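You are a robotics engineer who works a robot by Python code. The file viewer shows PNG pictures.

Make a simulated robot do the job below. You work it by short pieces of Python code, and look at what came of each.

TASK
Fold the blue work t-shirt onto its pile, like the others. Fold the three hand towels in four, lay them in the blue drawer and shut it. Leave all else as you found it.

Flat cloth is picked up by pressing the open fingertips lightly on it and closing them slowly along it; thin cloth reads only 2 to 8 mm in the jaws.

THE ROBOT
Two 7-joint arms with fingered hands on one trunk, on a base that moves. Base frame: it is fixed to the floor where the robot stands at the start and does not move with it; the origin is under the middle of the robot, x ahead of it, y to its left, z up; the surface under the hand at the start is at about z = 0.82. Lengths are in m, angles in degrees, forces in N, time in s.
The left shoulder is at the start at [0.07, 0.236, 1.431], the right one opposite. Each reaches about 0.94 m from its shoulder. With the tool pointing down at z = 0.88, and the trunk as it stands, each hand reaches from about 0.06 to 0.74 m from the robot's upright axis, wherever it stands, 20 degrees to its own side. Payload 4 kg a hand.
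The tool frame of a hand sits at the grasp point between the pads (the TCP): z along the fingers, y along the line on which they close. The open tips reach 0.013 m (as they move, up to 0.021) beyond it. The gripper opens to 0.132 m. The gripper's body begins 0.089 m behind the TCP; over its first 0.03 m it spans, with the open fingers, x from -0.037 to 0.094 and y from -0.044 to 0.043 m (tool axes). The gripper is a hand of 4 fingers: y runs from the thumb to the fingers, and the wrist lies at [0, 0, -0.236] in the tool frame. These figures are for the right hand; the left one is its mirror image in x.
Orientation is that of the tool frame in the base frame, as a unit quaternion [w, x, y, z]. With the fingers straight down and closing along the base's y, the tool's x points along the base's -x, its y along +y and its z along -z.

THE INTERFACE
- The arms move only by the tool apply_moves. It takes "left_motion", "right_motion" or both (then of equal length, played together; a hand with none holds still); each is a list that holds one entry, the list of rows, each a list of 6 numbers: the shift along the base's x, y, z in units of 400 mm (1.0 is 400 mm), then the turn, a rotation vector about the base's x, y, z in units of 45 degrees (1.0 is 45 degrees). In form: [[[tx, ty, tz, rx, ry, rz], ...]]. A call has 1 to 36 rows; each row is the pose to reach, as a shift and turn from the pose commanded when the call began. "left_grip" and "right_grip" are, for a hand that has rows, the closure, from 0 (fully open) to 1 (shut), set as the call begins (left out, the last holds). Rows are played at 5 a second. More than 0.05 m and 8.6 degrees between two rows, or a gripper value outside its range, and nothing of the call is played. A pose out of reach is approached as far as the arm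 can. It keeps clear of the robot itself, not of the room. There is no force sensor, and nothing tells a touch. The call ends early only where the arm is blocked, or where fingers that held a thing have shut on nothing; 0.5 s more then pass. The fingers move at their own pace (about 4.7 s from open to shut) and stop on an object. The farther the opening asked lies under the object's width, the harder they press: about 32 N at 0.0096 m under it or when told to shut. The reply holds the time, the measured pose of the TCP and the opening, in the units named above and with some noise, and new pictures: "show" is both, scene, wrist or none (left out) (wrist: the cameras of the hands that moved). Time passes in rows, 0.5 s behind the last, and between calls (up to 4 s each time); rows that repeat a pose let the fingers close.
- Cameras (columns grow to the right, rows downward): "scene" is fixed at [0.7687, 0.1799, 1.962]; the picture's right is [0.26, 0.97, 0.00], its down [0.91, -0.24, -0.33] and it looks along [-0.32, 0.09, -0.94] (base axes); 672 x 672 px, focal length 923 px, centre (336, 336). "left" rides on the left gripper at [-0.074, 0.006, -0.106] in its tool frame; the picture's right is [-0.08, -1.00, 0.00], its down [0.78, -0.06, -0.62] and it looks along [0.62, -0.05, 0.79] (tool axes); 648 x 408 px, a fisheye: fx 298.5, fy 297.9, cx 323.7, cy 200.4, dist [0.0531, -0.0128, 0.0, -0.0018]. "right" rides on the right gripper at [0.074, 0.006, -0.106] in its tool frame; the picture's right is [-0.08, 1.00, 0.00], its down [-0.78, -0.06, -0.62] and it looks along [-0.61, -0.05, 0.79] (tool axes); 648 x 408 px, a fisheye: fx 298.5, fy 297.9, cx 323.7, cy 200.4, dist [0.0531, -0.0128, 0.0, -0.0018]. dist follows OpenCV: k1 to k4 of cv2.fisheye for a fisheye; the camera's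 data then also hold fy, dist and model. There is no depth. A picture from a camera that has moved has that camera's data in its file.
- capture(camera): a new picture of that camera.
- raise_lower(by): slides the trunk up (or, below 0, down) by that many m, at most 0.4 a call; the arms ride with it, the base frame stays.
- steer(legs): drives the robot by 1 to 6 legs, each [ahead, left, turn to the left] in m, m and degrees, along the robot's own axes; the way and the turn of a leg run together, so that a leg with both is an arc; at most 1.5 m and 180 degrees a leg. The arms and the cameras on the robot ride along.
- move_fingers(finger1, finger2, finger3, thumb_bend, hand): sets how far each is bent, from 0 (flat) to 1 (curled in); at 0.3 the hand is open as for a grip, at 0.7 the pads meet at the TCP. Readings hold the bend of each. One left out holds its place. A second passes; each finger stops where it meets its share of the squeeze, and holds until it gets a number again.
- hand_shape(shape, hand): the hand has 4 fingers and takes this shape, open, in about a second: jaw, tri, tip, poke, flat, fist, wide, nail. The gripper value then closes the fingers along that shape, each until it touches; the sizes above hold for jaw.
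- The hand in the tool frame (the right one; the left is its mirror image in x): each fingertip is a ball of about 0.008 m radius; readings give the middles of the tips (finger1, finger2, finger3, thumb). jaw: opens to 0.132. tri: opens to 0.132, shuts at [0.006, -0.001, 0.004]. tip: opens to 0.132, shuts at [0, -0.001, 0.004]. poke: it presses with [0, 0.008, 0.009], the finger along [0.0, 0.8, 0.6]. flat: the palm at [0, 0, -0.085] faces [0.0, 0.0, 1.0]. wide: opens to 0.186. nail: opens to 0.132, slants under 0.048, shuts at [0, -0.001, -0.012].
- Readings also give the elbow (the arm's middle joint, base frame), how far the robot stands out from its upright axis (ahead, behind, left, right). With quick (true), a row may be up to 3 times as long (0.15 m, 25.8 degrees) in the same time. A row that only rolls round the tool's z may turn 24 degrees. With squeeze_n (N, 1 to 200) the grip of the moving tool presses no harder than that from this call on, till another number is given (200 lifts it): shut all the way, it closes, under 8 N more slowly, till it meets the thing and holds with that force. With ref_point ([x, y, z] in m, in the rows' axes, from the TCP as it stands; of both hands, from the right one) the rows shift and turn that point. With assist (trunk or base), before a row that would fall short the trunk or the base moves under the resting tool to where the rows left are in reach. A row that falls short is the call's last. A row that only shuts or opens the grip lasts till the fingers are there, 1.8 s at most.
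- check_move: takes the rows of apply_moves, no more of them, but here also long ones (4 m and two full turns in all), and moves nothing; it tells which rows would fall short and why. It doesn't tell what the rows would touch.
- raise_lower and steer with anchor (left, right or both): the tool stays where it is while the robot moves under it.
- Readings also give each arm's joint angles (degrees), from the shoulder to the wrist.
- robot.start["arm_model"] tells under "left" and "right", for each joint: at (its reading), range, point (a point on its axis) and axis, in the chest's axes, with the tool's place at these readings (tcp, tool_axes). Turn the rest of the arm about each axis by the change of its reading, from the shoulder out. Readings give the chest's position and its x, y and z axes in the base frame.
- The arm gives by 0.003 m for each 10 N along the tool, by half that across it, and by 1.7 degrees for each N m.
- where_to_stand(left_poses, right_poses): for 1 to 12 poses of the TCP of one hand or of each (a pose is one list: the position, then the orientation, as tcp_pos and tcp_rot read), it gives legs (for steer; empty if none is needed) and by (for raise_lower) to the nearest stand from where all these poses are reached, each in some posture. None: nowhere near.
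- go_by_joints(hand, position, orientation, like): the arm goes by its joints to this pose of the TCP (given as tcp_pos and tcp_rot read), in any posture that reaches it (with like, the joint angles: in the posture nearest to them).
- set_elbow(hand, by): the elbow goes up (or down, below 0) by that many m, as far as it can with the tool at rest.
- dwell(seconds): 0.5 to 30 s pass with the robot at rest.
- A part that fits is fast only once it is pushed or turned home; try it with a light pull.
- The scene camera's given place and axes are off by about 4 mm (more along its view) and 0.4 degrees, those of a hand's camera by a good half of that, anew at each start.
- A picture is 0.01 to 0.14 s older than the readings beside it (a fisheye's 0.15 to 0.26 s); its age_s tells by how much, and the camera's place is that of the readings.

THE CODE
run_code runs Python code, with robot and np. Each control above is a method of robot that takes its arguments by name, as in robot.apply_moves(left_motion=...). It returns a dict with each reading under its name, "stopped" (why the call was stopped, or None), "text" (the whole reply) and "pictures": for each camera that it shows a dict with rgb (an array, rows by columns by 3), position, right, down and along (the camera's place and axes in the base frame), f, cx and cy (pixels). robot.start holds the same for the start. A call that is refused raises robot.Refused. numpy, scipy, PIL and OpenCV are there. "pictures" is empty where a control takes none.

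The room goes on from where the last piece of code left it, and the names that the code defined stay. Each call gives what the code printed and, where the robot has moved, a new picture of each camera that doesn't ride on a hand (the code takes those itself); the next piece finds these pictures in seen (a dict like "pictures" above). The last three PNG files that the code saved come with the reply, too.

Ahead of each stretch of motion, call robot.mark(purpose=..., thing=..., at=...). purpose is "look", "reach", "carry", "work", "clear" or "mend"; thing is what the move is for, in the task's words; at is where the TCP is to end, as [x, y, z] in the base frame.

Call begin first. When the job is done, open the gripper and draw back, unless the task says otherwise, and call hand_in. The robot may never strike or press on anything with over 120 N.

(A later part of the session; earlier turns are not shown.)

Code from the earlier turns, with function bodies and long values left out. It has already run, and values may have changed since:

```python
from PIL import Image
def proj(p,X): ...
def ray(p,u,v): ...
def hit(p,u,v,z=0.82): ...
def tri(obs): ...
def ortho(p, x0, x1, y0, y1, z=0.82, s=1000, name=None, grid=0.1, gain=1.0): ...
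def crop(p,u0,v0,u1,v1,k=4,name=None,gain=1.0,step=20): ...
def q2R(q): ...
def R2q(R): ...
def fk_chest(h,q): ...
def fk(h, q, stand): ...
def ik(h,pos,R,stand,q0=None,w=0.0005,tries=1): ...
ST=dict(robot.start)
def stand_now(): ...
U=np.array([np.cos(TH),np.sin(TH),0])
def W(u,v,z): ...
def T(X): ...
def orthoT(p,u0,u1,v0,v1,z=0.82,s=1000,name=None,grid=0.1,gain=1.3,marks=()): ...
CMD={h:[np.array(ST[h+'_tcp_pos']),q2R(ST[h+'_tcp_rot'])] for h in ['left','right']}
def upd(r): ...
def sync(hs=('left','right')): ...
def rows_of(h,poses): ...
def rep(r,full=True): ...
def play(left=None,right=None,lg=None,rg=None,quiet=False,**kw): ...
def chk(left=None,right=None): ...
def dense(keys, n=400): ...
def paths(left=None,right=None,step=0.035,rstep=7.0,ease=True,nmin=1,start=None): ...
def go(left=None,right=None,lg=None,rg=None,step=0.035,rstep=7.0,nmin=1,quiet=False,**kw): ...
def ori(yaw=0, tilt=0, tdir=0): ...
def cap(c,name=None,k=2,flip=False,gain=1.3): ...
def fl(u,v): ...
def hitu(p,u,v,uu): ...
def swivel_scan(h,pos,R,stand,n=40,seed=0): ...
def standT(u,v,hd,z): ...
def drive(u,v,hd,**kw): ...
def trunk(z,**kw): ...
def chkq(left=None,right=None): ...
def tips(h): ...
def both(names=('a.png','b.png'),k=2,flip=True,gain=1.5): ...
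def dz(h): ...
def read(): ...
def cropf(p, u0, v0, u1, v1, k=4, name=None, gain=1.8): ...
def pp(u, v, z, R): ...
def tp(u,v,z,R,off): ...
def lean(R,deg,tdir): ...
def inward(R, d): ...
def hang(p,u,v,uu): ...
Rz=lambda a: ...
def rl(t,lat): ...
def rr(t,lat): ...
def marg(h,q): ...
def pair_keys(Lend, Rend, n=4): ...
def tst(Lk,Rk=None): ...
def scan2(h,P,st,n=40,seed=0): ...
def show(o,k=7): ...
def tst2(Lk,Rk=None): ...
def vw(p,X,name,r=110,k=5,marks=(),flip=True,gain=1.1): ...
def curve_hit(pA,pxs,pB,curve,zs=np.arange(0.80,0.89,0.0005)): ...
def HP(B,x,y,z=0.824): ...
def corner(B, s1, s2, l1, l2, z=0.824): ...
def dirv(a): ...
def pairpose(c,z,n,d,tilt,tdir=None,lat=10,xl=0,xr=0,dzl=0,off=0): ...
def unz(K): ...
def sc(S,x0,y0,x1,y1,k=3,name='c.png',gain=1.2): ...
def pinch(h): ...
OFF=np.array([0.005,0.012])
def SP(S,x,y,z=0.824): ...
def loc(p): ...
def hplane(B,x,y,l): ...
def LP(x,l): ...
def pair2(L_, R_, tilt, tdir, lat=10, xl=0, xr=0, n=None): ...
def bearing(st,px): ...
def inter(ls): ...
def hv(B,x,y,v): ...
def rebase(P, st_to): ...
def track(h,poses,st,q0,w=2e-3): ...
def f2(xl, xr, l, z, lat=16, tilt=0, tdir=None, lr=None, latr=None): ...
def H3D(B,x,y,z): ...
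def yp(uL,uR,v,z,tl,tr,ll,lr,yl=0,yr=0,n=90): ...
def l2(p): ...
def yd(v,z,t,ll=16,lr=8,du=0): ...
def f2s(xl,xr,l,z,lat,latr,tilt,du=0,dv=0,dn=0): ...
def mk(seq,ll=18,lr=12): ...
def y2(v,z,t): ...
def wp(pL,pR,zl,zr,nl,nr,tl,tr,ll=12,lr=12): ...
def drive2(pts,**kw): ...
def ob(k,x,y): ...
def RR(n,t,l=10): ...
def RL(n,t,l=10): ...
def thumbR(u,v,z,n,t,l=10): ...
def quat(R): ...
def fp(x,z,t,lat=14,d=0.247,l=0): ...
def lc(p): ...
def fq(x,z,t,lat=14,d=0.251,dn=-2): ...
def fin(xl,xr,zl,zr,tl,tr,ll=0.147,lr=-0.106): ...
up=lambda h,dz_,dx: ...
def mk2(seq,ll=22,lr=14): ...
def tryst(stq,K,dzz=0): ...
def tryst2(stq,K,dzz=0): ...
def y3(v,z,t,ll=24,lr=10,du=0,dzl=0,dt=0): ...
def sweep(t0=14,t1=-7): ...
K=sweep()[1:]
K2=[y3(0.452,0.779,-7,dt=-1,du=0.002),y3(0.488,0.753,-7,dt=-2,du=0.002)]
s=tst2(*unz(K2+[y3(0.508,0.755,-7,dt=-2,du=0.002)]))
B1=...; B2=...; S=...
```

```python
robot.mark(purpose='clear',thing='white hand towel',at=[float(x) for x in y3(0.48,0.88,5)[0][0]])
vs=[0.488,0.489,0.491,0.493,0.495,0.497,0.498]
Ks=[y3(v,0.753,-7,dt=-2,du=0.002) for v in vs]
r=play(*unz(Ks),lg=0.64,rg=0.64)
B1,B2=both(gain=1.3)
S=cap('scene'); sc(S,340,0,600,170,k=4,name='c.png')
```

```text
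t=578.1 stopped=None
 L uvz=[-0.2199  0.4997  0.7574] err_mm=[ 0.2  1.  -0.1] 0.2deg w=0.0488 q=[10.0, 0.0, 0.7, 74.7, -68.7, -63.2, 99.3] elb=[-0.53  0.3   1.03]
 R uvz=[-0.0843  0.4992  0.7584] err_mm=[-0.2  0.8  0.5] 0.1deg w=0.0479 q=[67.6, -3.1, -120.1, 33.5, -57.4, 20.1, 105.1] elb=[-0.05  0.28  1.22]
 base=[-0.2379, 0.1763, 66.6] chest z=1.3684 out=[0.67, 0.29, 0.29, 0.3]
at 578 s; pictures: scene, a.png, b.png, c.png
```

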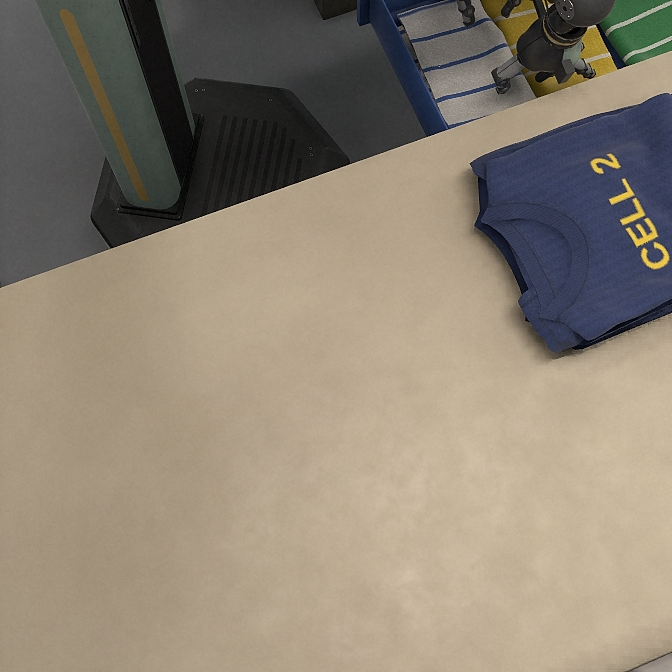

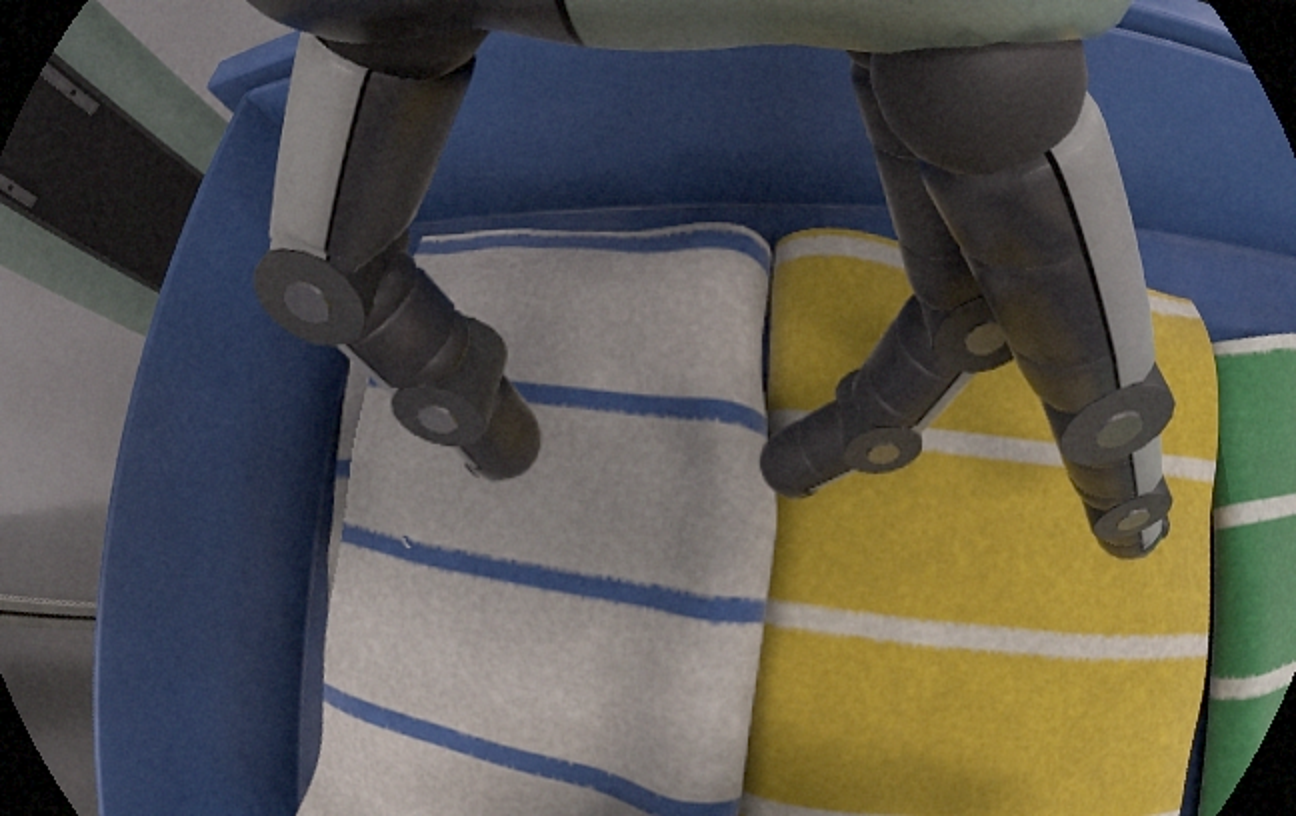

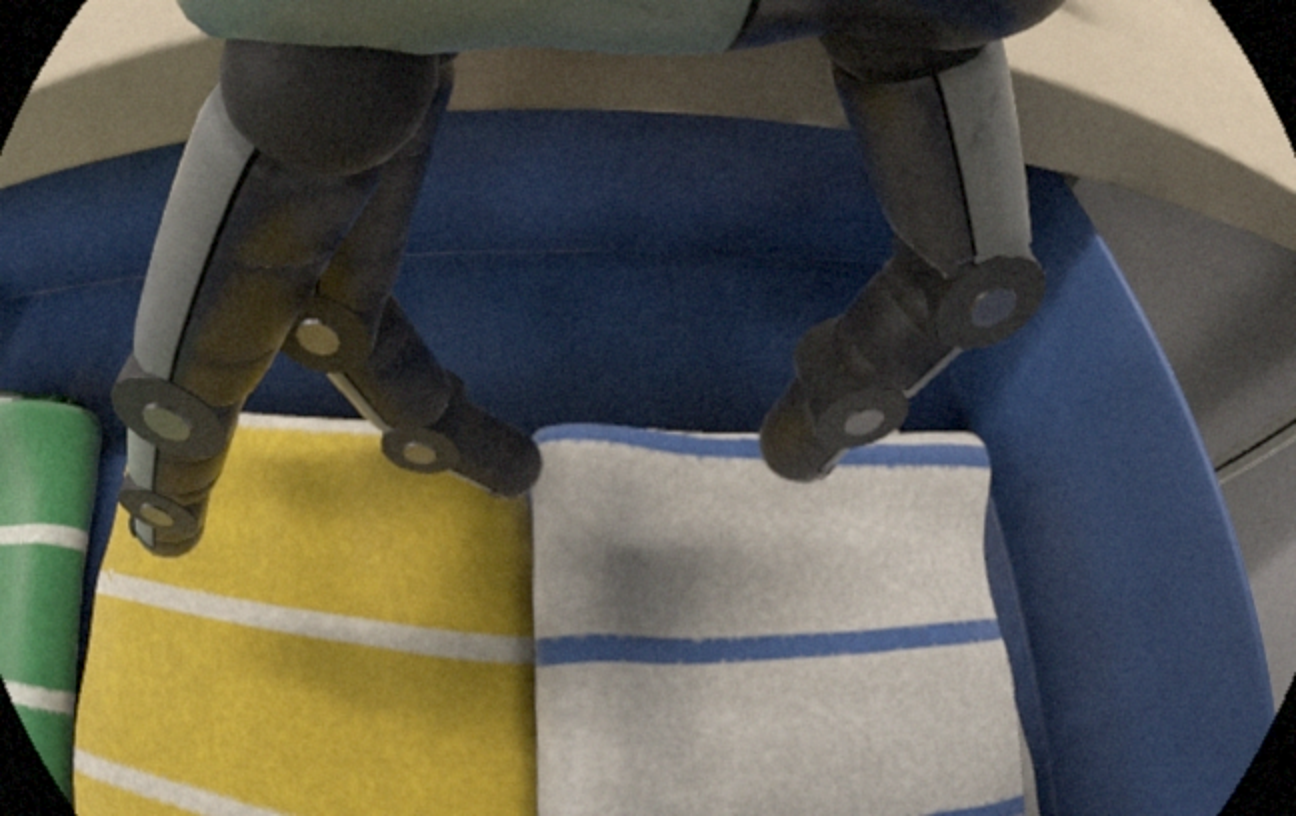

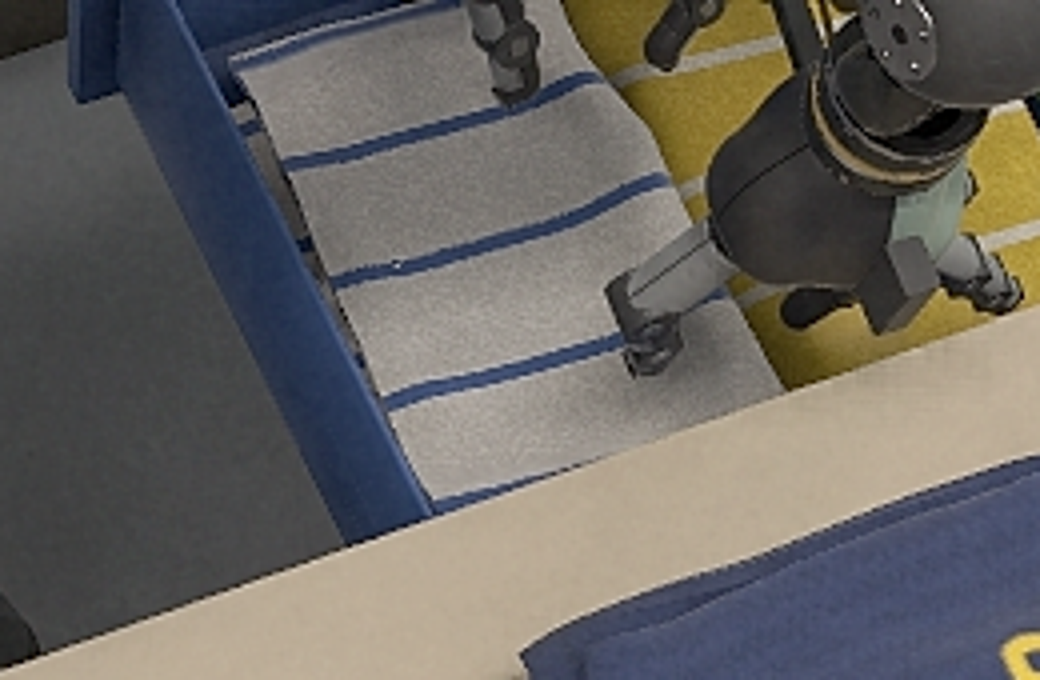

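```python
def y4(uL,uR,v,z,tl,tr,ll,lr): return pp(uL,v,z,RL(90,tl,ll)),pp(uR,v,z,RR(90,tr,lr))
K=[y4(-0.22,-0.087,0.494,0.81,-4,-1,24,10),y4(-0.245,-0.10,0.485,0.875,4,6,28,10),y4(-0.275,-0.11,0.475,0.92,8,12,32,10)]
s=tst2(*unz(K)); print(s)
if 'every' in s:
    r=go(*unz(K))
    B1,B2=both(gain=1.3)
    I1=orthoT(B1,-0.38,0.02,0.30,0.93,z=0.705,s=1200,grid=0.05,gain=1.4); I2=orthoT(B2,-0.38,0.02,0.30,0.93,z=0.705,s=1200,grid=0.05,gain=1.4)
    I=Image.new('RGB',(I1.width,I1.height*2)); I.paste(I1,(0,0)); I.paste(I2,(0,I1.height)); I.save('c.png')
```

```text
every row is in reach
t=580.7 stopped=None
 L uvz=[-0.2779  0.4746  0.9241] err_mm=[-0.2  0.2 -0.1] 0.4deg w=0.0488 q=[4.8, 30.3, -18.7, 123.1, -77.5, -48.6, 143.4] elb=[-0.69  0.35  1.07]
 R uvz=[-0.1095  0.4749  0.9247] err_mm=[-0.4  0.9 -0.1] 0.3deg w=0.0479 q=[82.6, 27.2, -105.4, 96.5, -56.3, -8.0, 124.9] elb=[0.1  0.19 1.32]
 base=[-0.2379, 0.1763, 66.6] chest z=1.3687 out=[0.63, 0.29, 0.48, 0.44]
at 581 s; pictures: scene, a.png, b.png, c.png
```

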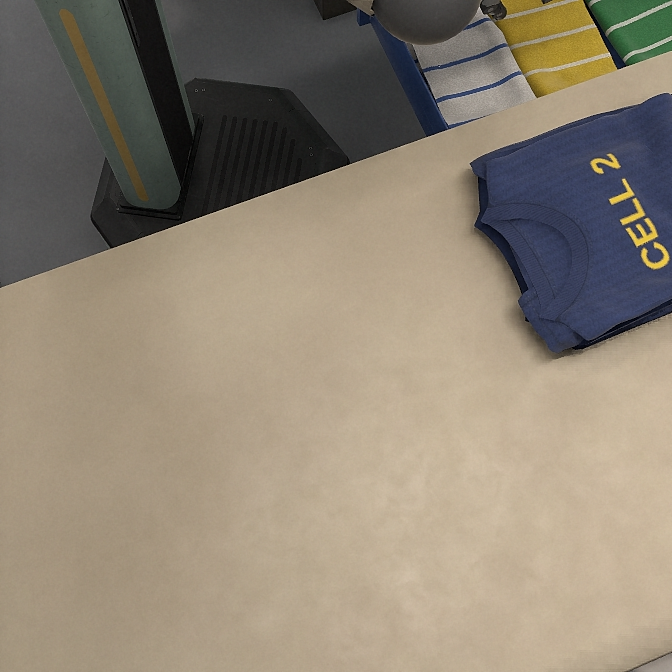

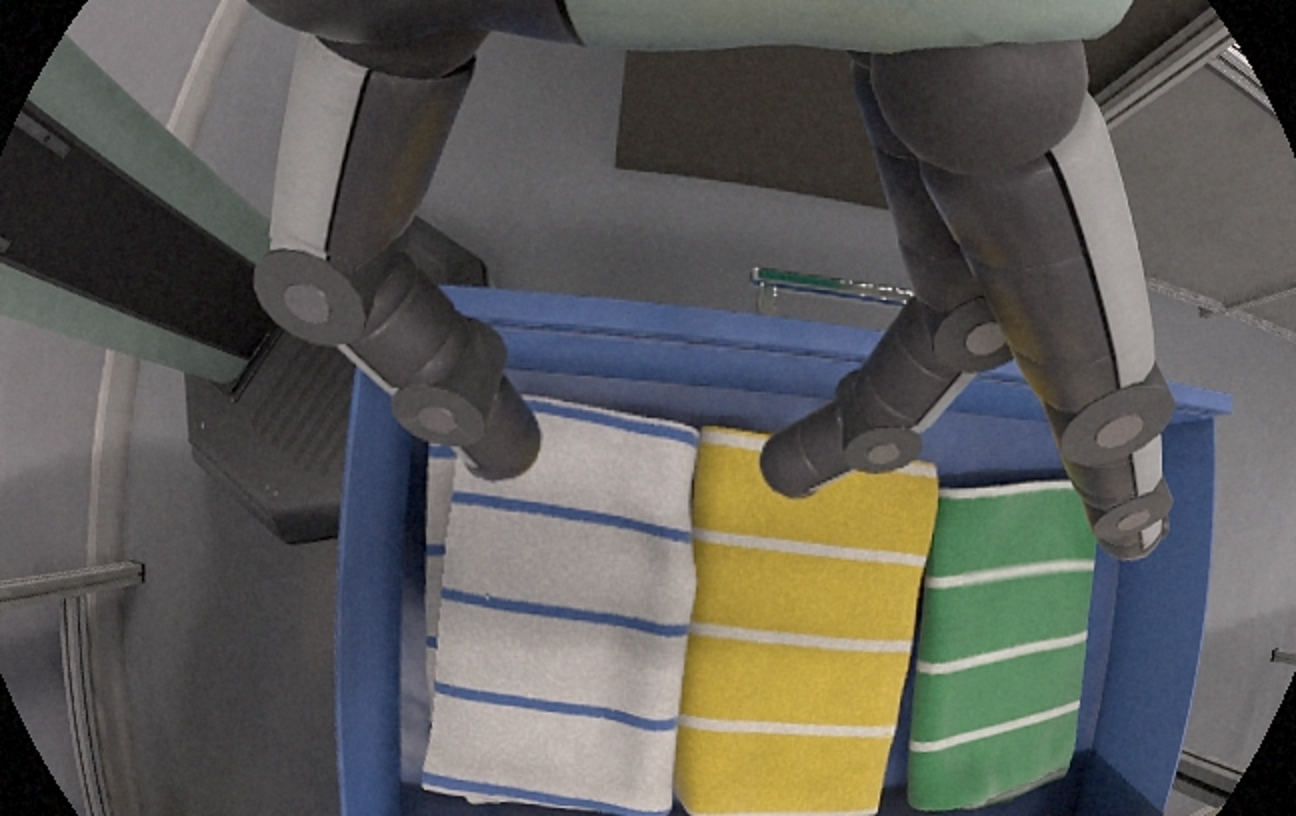

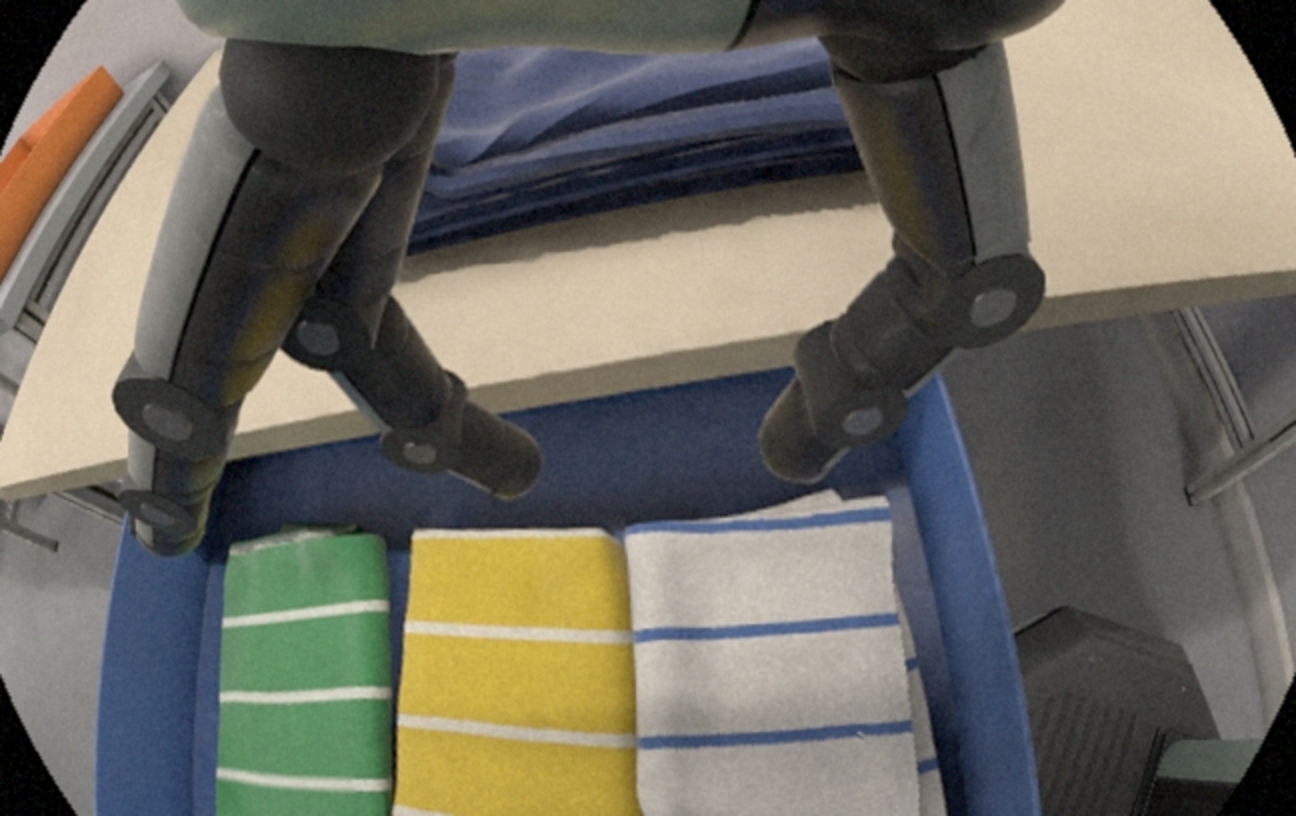

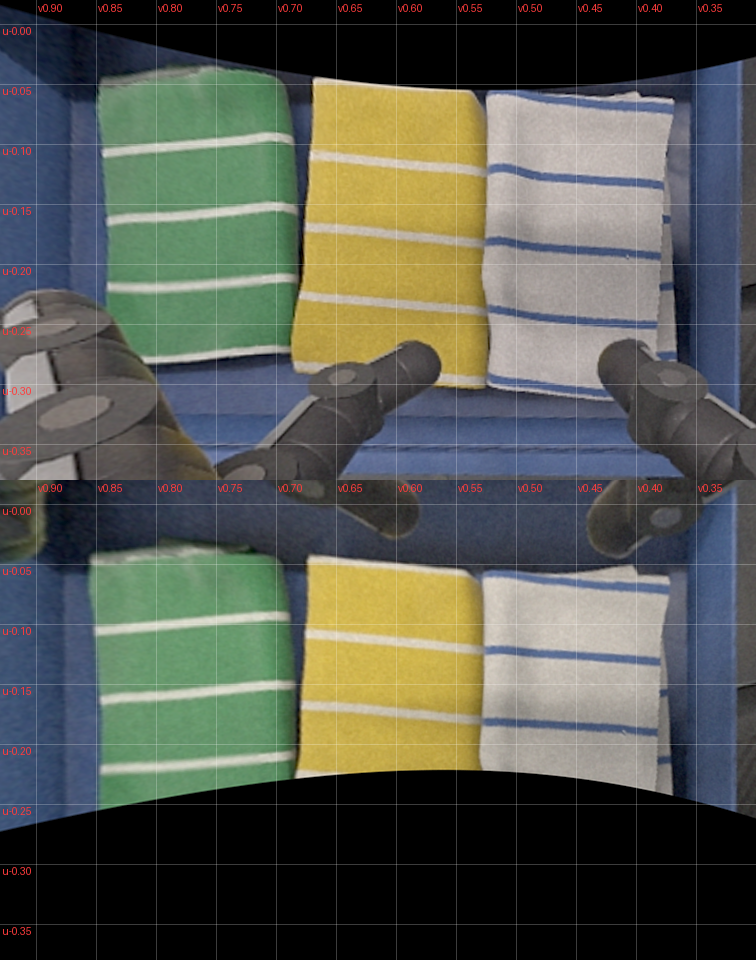

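```python
S=cap('scene'); Sc=dict(S); Sc['position']=S['position']-(W(OFF[0],OFF[1],0)-W(0,0,0))
bk=sc(S,400,0,672,140,k=4,name='a.png')
vw(B2,(-0.07,0.75,0.70),'b.png',r=75,k=8,gain=1.8)
vw(B1,(-0.07,0.76,0.70),'c.png',r=75,k=8,gain=1.8)
```

```text
at 581 s; pictures: a.png, b.png, c.png
```

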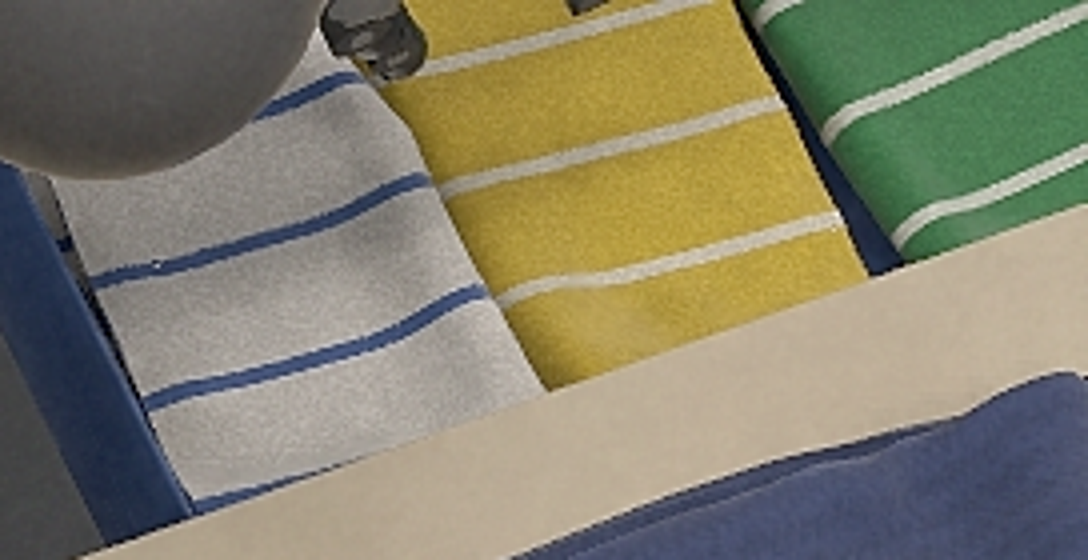

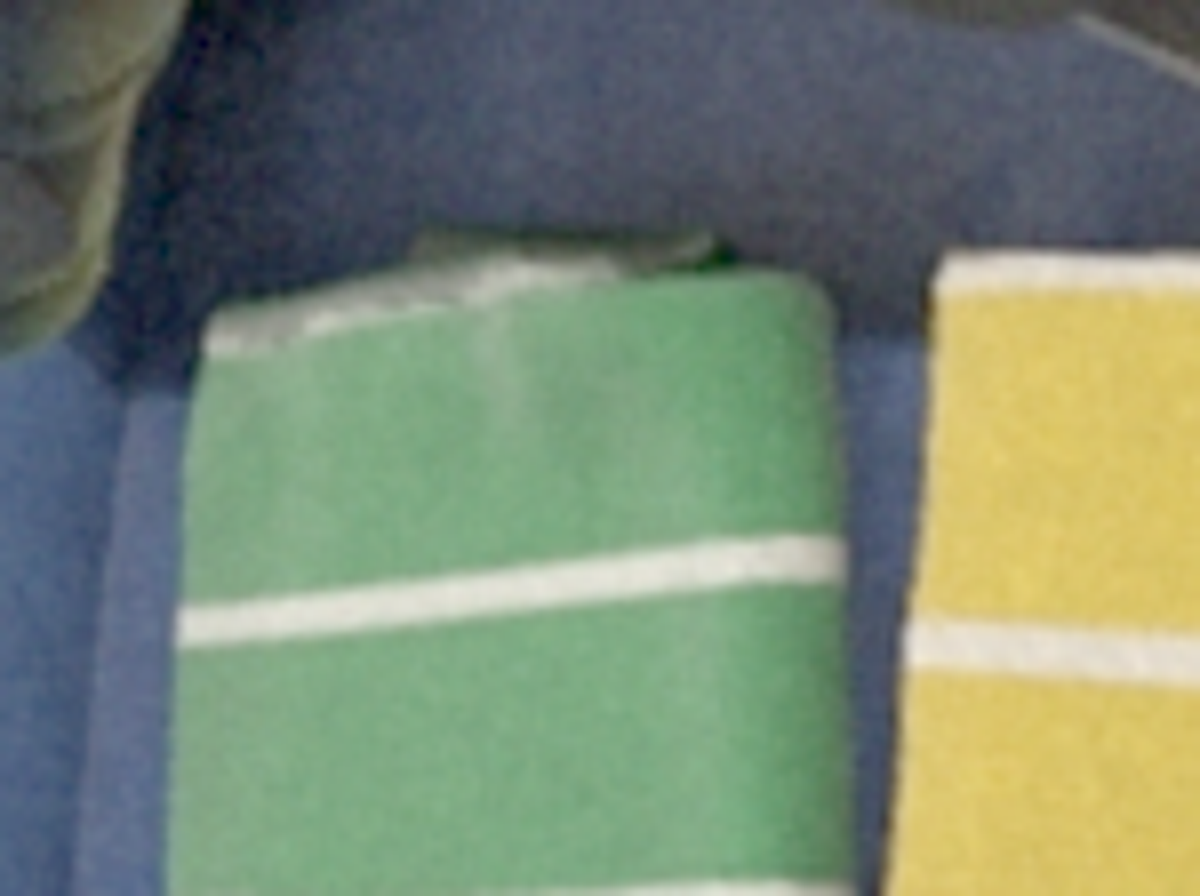

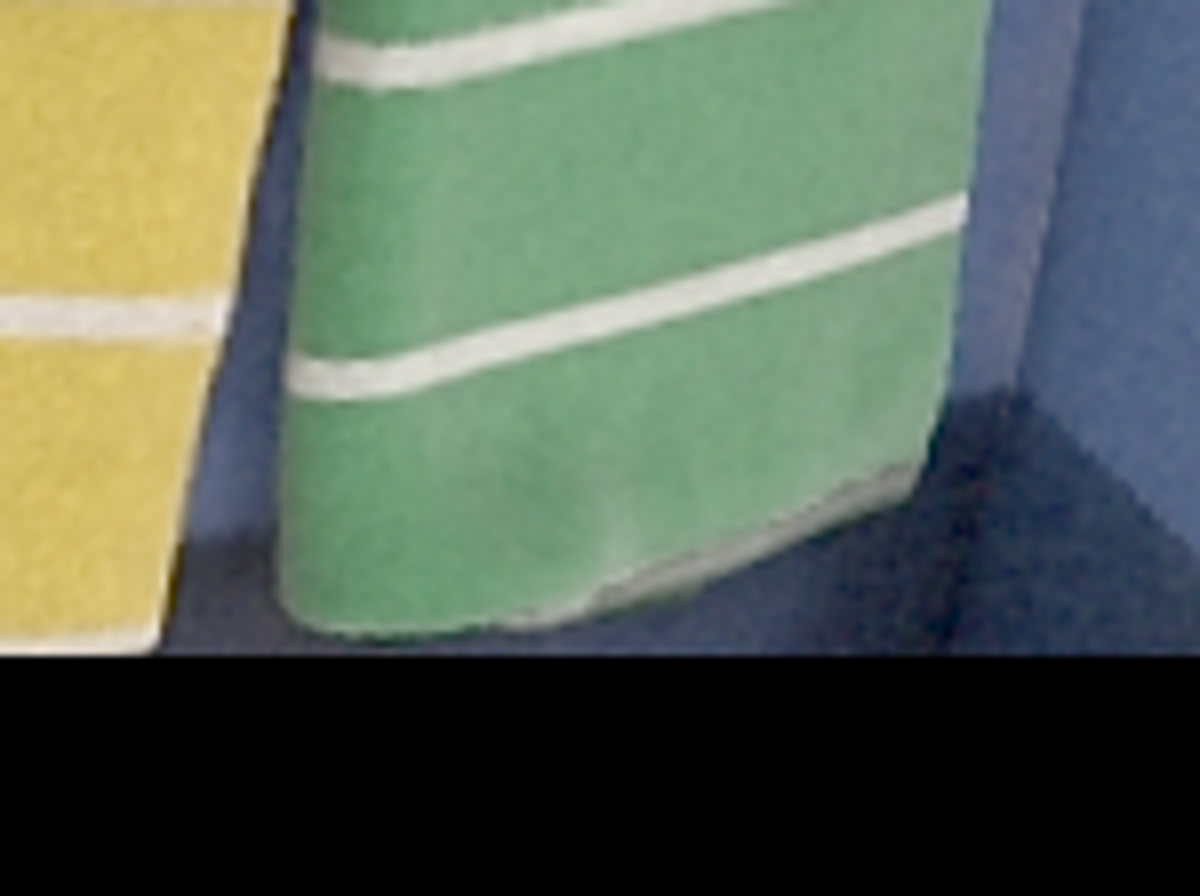

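```python
for a,b in (((480,292),(639,636)),((428,180),(640,743)),((145,404),(897,620)),((838,220),(406,629)),((157,265),(861,736))):
    X,e=tri([(Sc,*bk(*a)),(B2,*fl(*b))]); print(T(X).round(3),e)
print('front outer top',H3D(B1,600,296,0.788),H3D(B1,480,286,0.788),'handle end',H3D(B1,752,270,0.735),H3D(B1,900,289,0.735))
def push(u,v=0.43,z=0.725,l=62,t=0,n=90): return pp(u,v,z,RL(n,t,l))
st=stand_now()
for l,t,n in ((62,0,90),(58,10,85),(62,10,80)):
    A=[push(-0.36,0.455,0.905,42,6,n),push(-0.405,0.44,0.83,54,t,n),push(-0.385,0.43,0.735,l,t,n),push(-0.355,0.43,0.725,l,t,n)]
    Bp=[push(-0.2,0.43,0.725,l,t,n),push(-0.012,0.43,0.725,l,t,n)]
    print(l,t,n,tst2(A+Bp,None))
    print([ (lambda o:(len(o),round(min(a[2][0] for a in o),2)) if o else None)(scan2('left',k,st,n=12)) for k in A+Bp])
```

```text
[-0.124  0.519  0.709] [array([ 1.9, -0.3]), array([-2.5, -0.8])]
[-0.183  0.525  0.704] [array([ 1.4, -0.2]), array([-1.9, -0.8])]
[-0.133  0.377  0.696] [array([1. , 0.3]), array([-1.2, -0.7])]
[-0.109  0.675  0.698] [array([ 1.6, -1.3]), array([-2.3, -0. ])]
[-0.192  0.408  0.695] [array([0.3, 0. ]), array([-0.3, -0.3])]
front outer top [-0.352  0.461  0.788] [-0.352  0.405  0.788] handle end [-0.393  0.545  0.735] [-0.394  0.64   0.735]
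62 0 90 every row is in reach
[(6, np.float64(-0.85)), (6, np.float64(-0.85)), (7, np.float64(-0.8)), (7, np.float64(-0.78)), (7, np.float64(-0.68)), (7, np.float64(-0.5))]
58 10 85 every row is in reach
[(6, np.float64(-0.84)), (7, np.float64(-0.86)), (8, np.float64(-0.8)), (8, np.float64(-0.78)), (8, np.float64(-0.68)), (8, np.float64(-0.5))]
62 10 80 every row is in reach
[(6, np.float64(-0.84)), (8, np.float64(-0.85)), (9, np.float64(-0.79)), (9, np.float64(-0.77)), (9, np.float64(-0.67)), (9, np.float64(-0.49))]
at 581 s; pictures: scene
```

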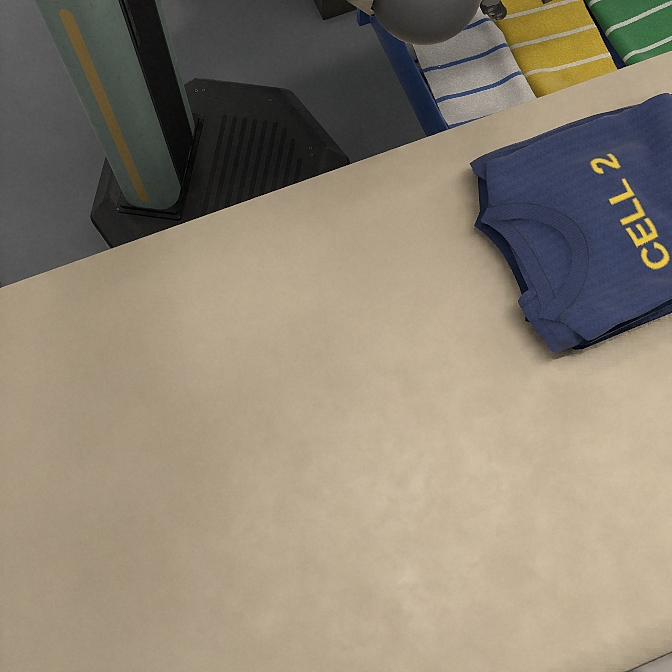

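```python
A=[push(-0.36,0.455,0.905,42,6),push(-0.405,0.44,0.83,54,2),push(-0.388,0.43,0.74,60),push(-0.365,0.43,0.725,62)]
Bp=[push(-0.2),push(-0.012)]
for stP in ((-0.28,0.06,58),(-0.27,0.04,62),(-0.28,0.03,55)):
    sP=standT(*stP,1.3687)
    Lk=[rebase(tuple(CMD['left']),stP)]+[rebase(k,stP) for k in A+Bp]
    Rr=rebase(tuple(CMD['right']),stP)
    print(stP,tst2([Lk[0]],[Rr]),'|',tst2(Lk,None))
    print([ (lambda o:(round(min(a[2][0] for a in o),2)) if o else None)(scan2('left',k,sP,n=12)) for k in A+Bp])
```

```text
(-0.28, 0.06, 58) every row is in reach | every row is in reach
[np.float64(-0.74), np.float64(-0.74), np.float64(-0.72), np.float64(-0.71), np.float64(-0.64), np.float64(-0.51)]
(-0.27, 0.04, 62) every row is in reach | every row is in reach
[np.float64(-0.75), np.float64(-0.75), np.float64(-0.72), np.float64(-0.7), np.float64(-0.63), np.float64(-0.5)]
(-0.28, 0.03, 55) every row is in reach | every row is in reach
[np.float64(-0.73), np.float64(-0.72), np.float64(-0.71), np.float64(-0.69), np.float64(-0.63), np.float64(-0.5)]
at 581 s; pictures: scene
```

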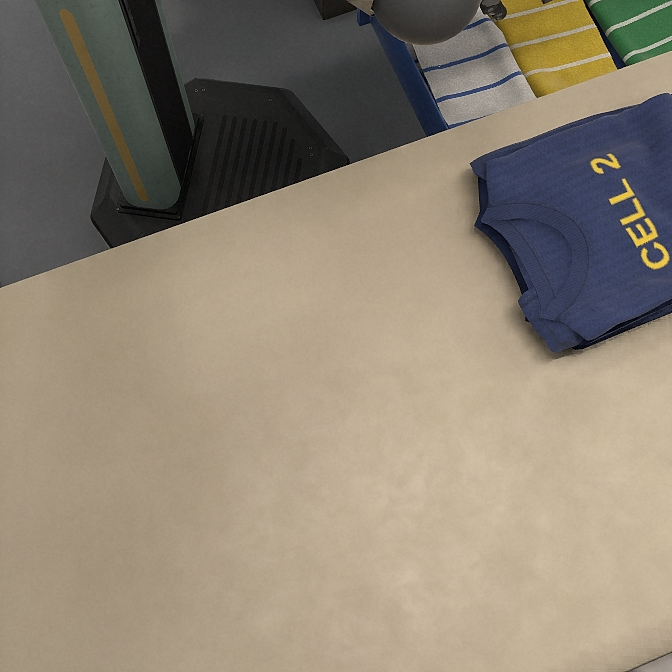

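```python
robot.mark(purpose='reach',thing='blue drawer',at=[float(x) for x in push(-0.365)[0]])
r=drive(-0.28,0.04,57,anchor='both')
A=[push(-0.36,0.455,0.905,42,6),push(-0.405,0.44,0.83,54,2),push(-0.392,0.43,0.745,60),push(-0.372,0.43,0.725,62)]
Rk=[pp(-0.10,0.46,0.935,RR(88,14,10)),pp(-0.07,0.44,0.955,RR(84,18,10)),pp(-0.04,0.42,0.97,RR(80,22,10)),pp(-0.03,0.41,0.975,RR(78,24,10))]
s=tst2(A,Rk); print(s)
if 'every' in s and not r['stopped']:
    r=go(A,Rk,step=0.03)
    print(tips('left').round(3))
    B1,B2=both(gain=1.5)
```

```text
t=584.3 stopped=None
 L uvz=[-0.2781  0.4749  0.9245] err_mm=[0. 0. 0.] 0.0deg w=0.0488 q=[-25.4, 44.8, 8.3, 133.0, -66.5, -31.4, 131.6] elb=[-0.69  0.3   1.14]
 R uvz=[-0.1103  0.4744  0.9245] err_mm=[0. 0. 0.] 0.0deg w=0.0479 q=[79.9, 9.1, -103.3, 94.7, -60.1, -13.9, 137.8] elb=[0.16 0.24 1.3 ]
 base=[-0.11, 0.1839, 63.6] chest z=1.368 out=[0.57, 0.29, 0.57, 0.32]
 leg [ 0.064 -0.112 -2.8  ] stand uv [-0.281  0.036  0.   ] 56.8
every row is in reach
t=587.6 stopped=None
 L uvz=[-0.3765  0.4299  0.7273] err_mm=[-0.1 -0.1 -0. ] 0.2deg w=0.0488 q=[-28.7, 33.6, 4.7, 71.9, -57.7, 25.3, 72.3] elb=[-0.66  0.24  1.1 ]
 R uvz=[-0.0294  0.408   0.979 ] err_mm=[ 0.2  0.1 -0.5] 0.3deg w=0.0479 q=[82.9, 30.7, -103.0, 123.2, -58.7, -32.2, 150.1] elb=[0.25 0.15 1.32]
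 base=[-0.11, 0.1839, 63.6] chest z=1.3672 out=[0.55, 0.29, 0.58, 0.46]
[[-0.376  0.532  0.753]
 [-0.372  0.462  0.725]
 [-0.397  0.53   0.713]
 [-0.373  0.396  0.725]]
at 588 s; pictures: scene, a.png, b.png
```

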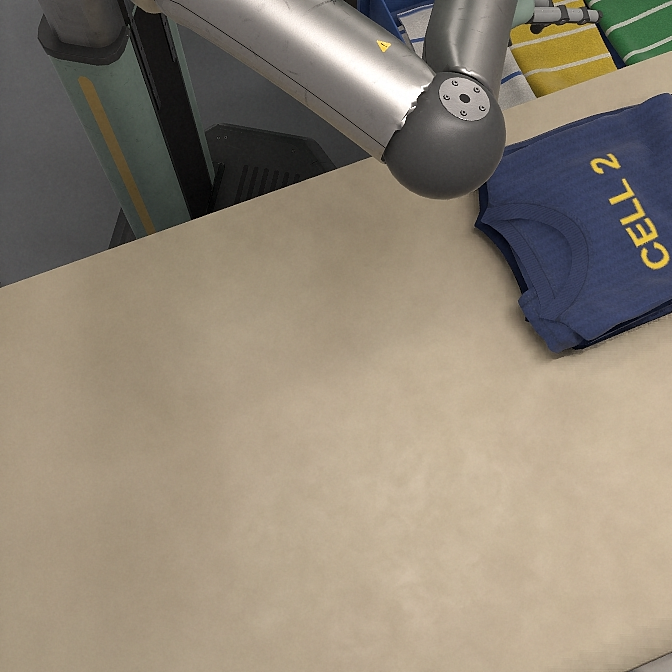

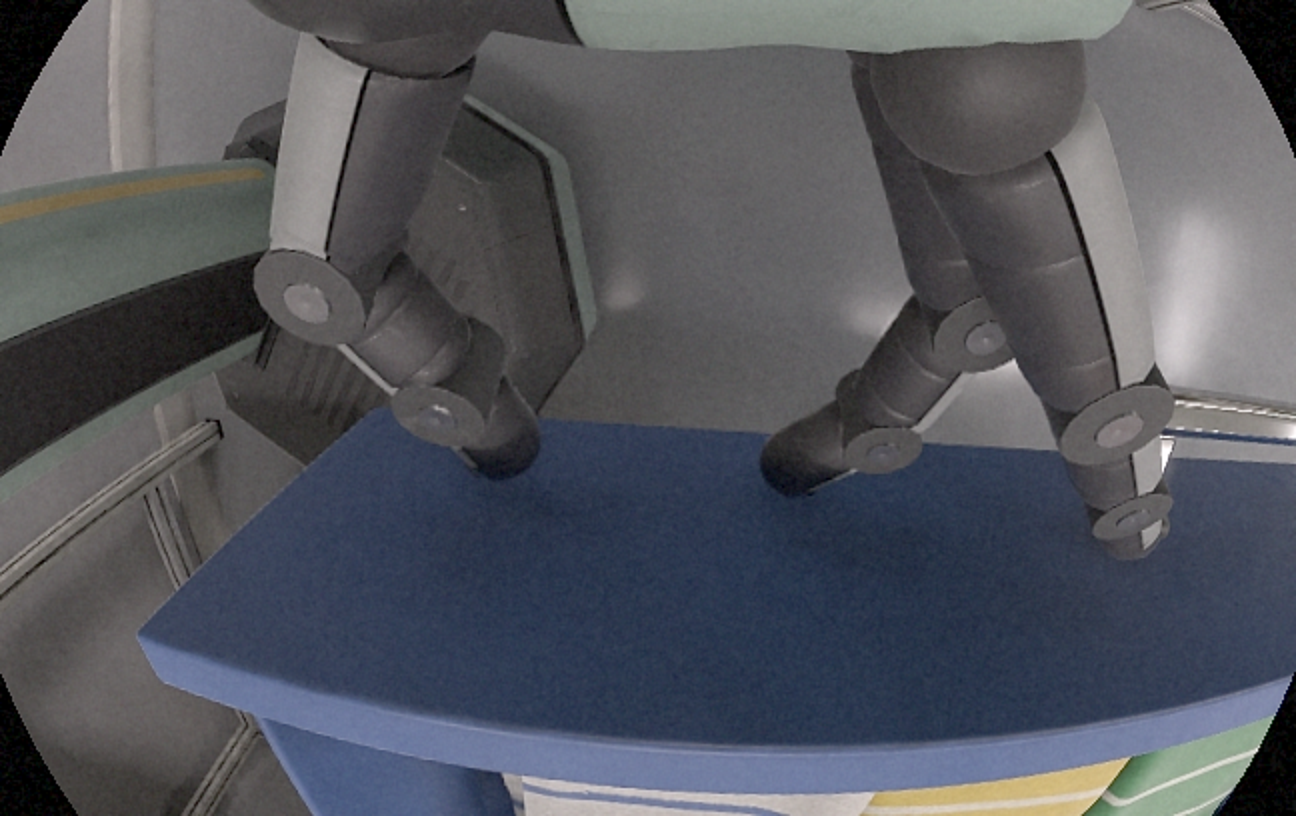

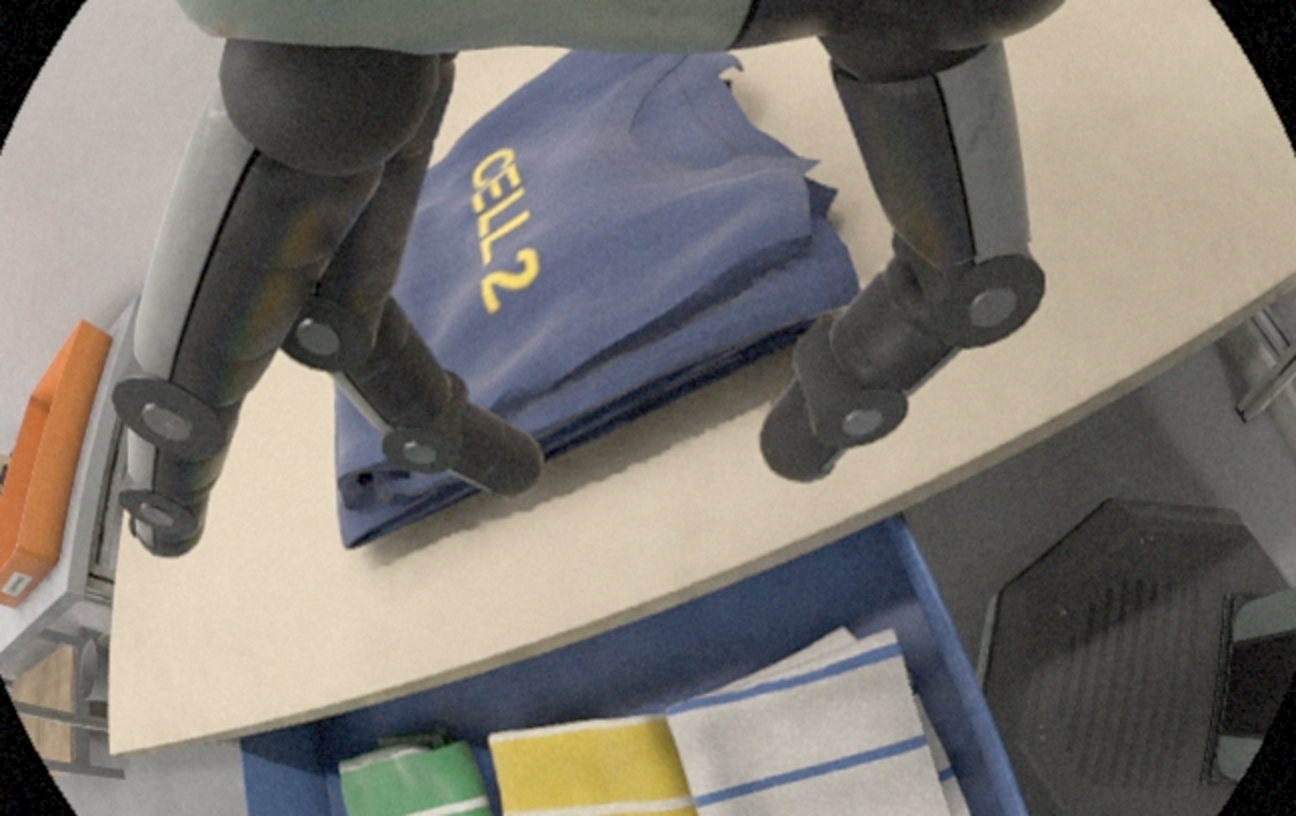

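```python
robot.mark(purpose='work',thing='blue drawer',at=[float(x) for x in push(-0.016,0.423)[0]])
us=np.r_[-0.366,-0.359,-0.350,-0.338,np.linspace(-0.322,-0.082,14),-0.067,-0.055,-0.045,-0.037,-0.031,-0.027]
Ks=[push(u,0.423 if i>1 else 0.43-0.0035*(i+1)) for i,u in enumerate(us)]
s=chkq(Ks,None); print(s)
if 'every' in s:
    r=play(Ks,None)
    print(tips('left').round(4))
    B1,B2=both(gain=1.5)
```

```text
every row is in reach
t=592.9 stopped=None
 L uvz=[-0.0323  0.4219  0.7276] err_mm=[-0.9 -1.1  0.3] 0.4deg w=0.0479 q=[-5.9, 7.2, -12.0, 71.6, -41.4, -5.4, 76.1] elb=[-0.47  0.24  1.02]
 R uvz=[-0.028   0.4077  0.9793] err_mm=[ 1.5 -0.2 -0.2] 0.3deg w=0.0479 q=[83.0, 30.7, -103.0, 123.3, -58.7, -32.3, 150.2] elb=[0.25 0.15 1.32]
 base=[-0.11, 0.1839, 63.6] chest z=1.3671 out=[0.56, 0.29, 0.34, 0.46]
[[-0.0314  0.5239  0.7534]
 [-0.0273  0.4536  0.7257]
 [-0.0527  0.5225  0.7134]
 [-0.0301  0.3888  0.7255]]
at 593 s; pictures: scene, a.png, b.png
```

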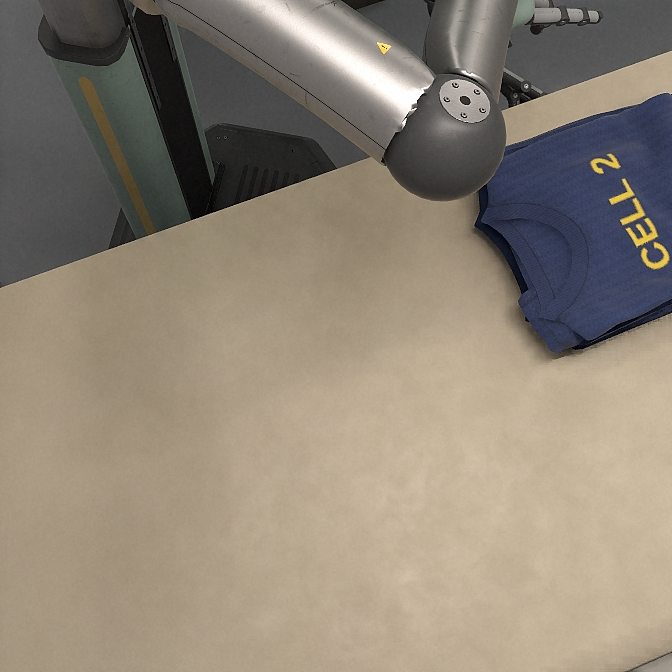

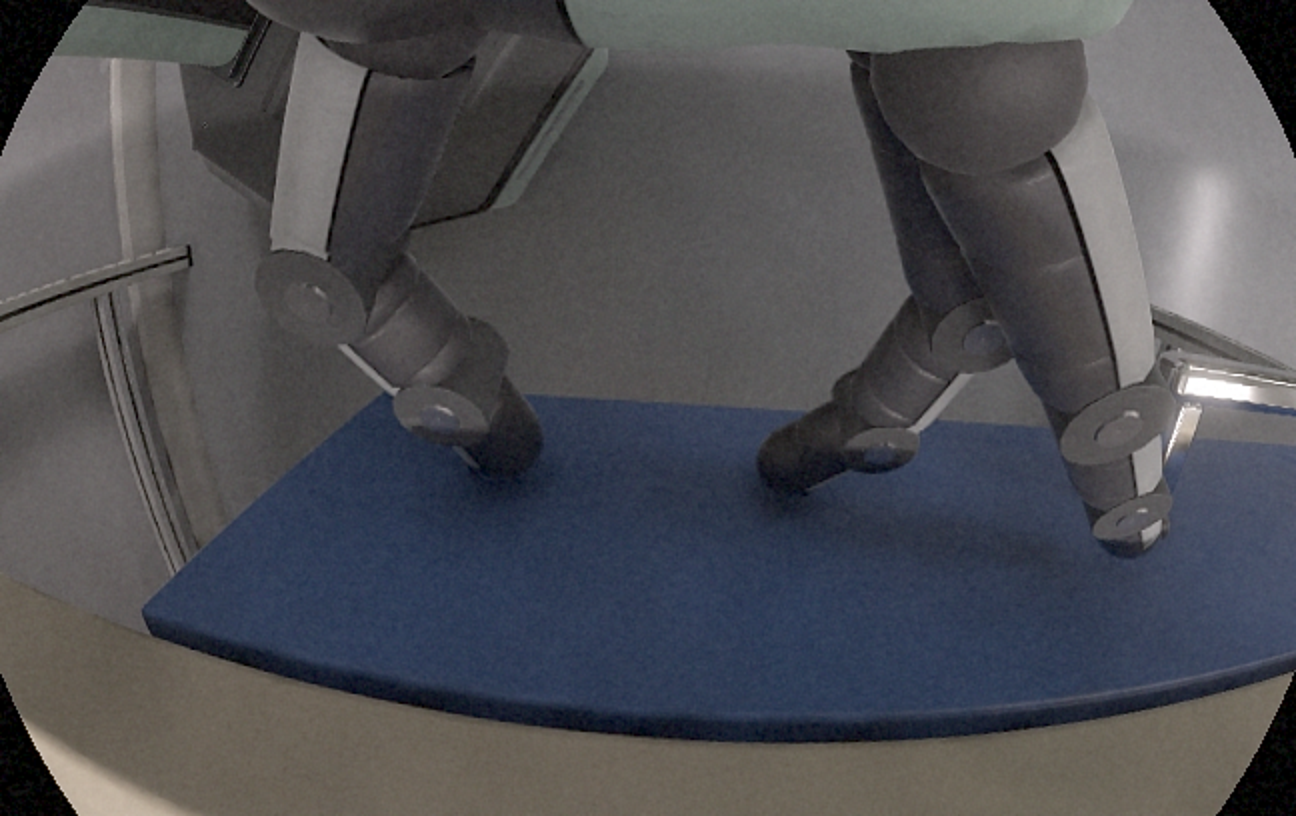

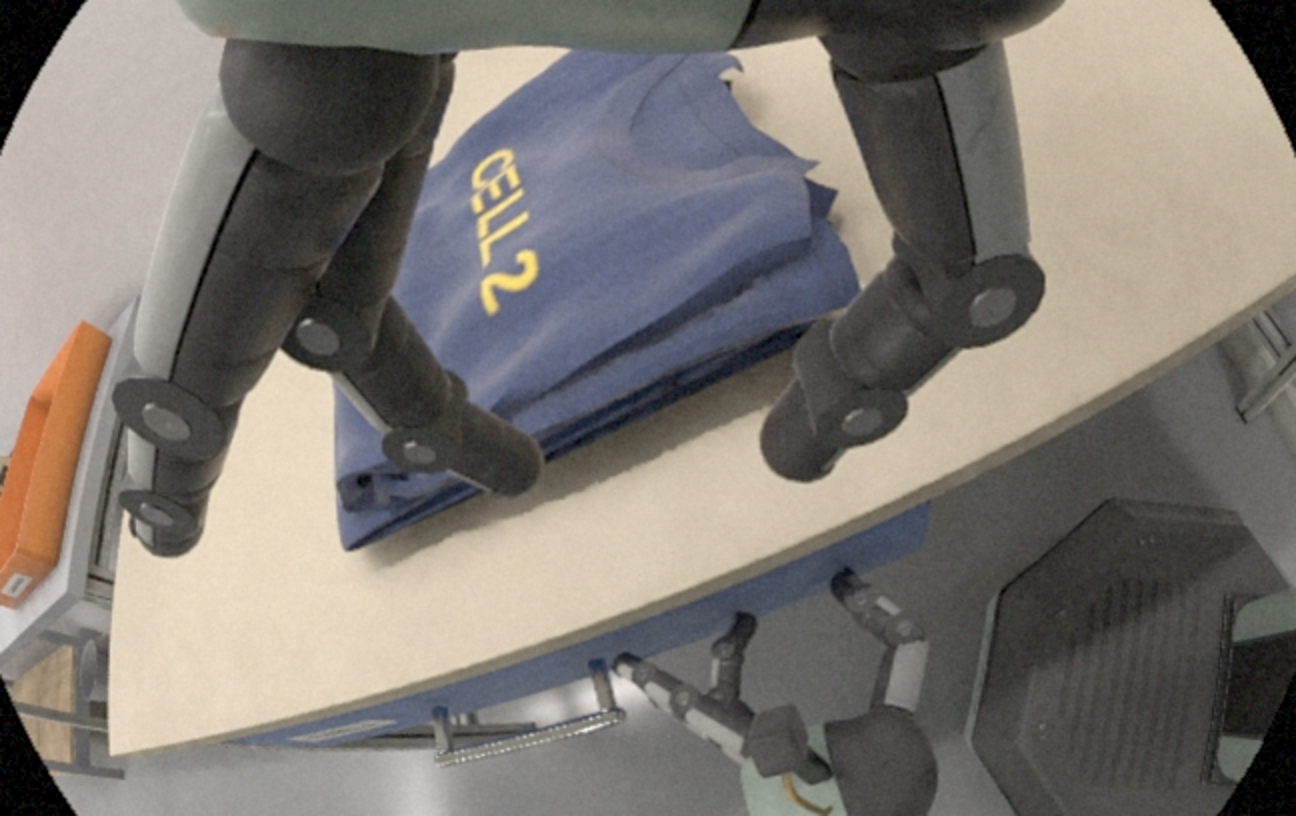

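```python
def eu(): return (np.array(ST['left_tcp_pos'])-CMD['left'][0])@U*1000
r=play([push(u,0.423) for u in (-0.0235,-0.020,-0.017,-0.014)],None,quiet=True); print(round(eu(),1),tips('left')[[1,3],0].round(4),ST['left_grip_width'])
u_=-0.014
while eu()>-2.6 and u_<-0.006:
    u_+=0.003
    r=play([push(u_,0.423)],None,quiet=True); print(round(u_,4),round(eu(),1),tips('left')[[1,3],0].round(4),ST['left_grip_width'])
B1,B2=both(gain=1.5)
```

```text
-8.8 [-0.0223 -0.0243] 0.0482
at 594 s; pictures: scene, a.png, b.png
```

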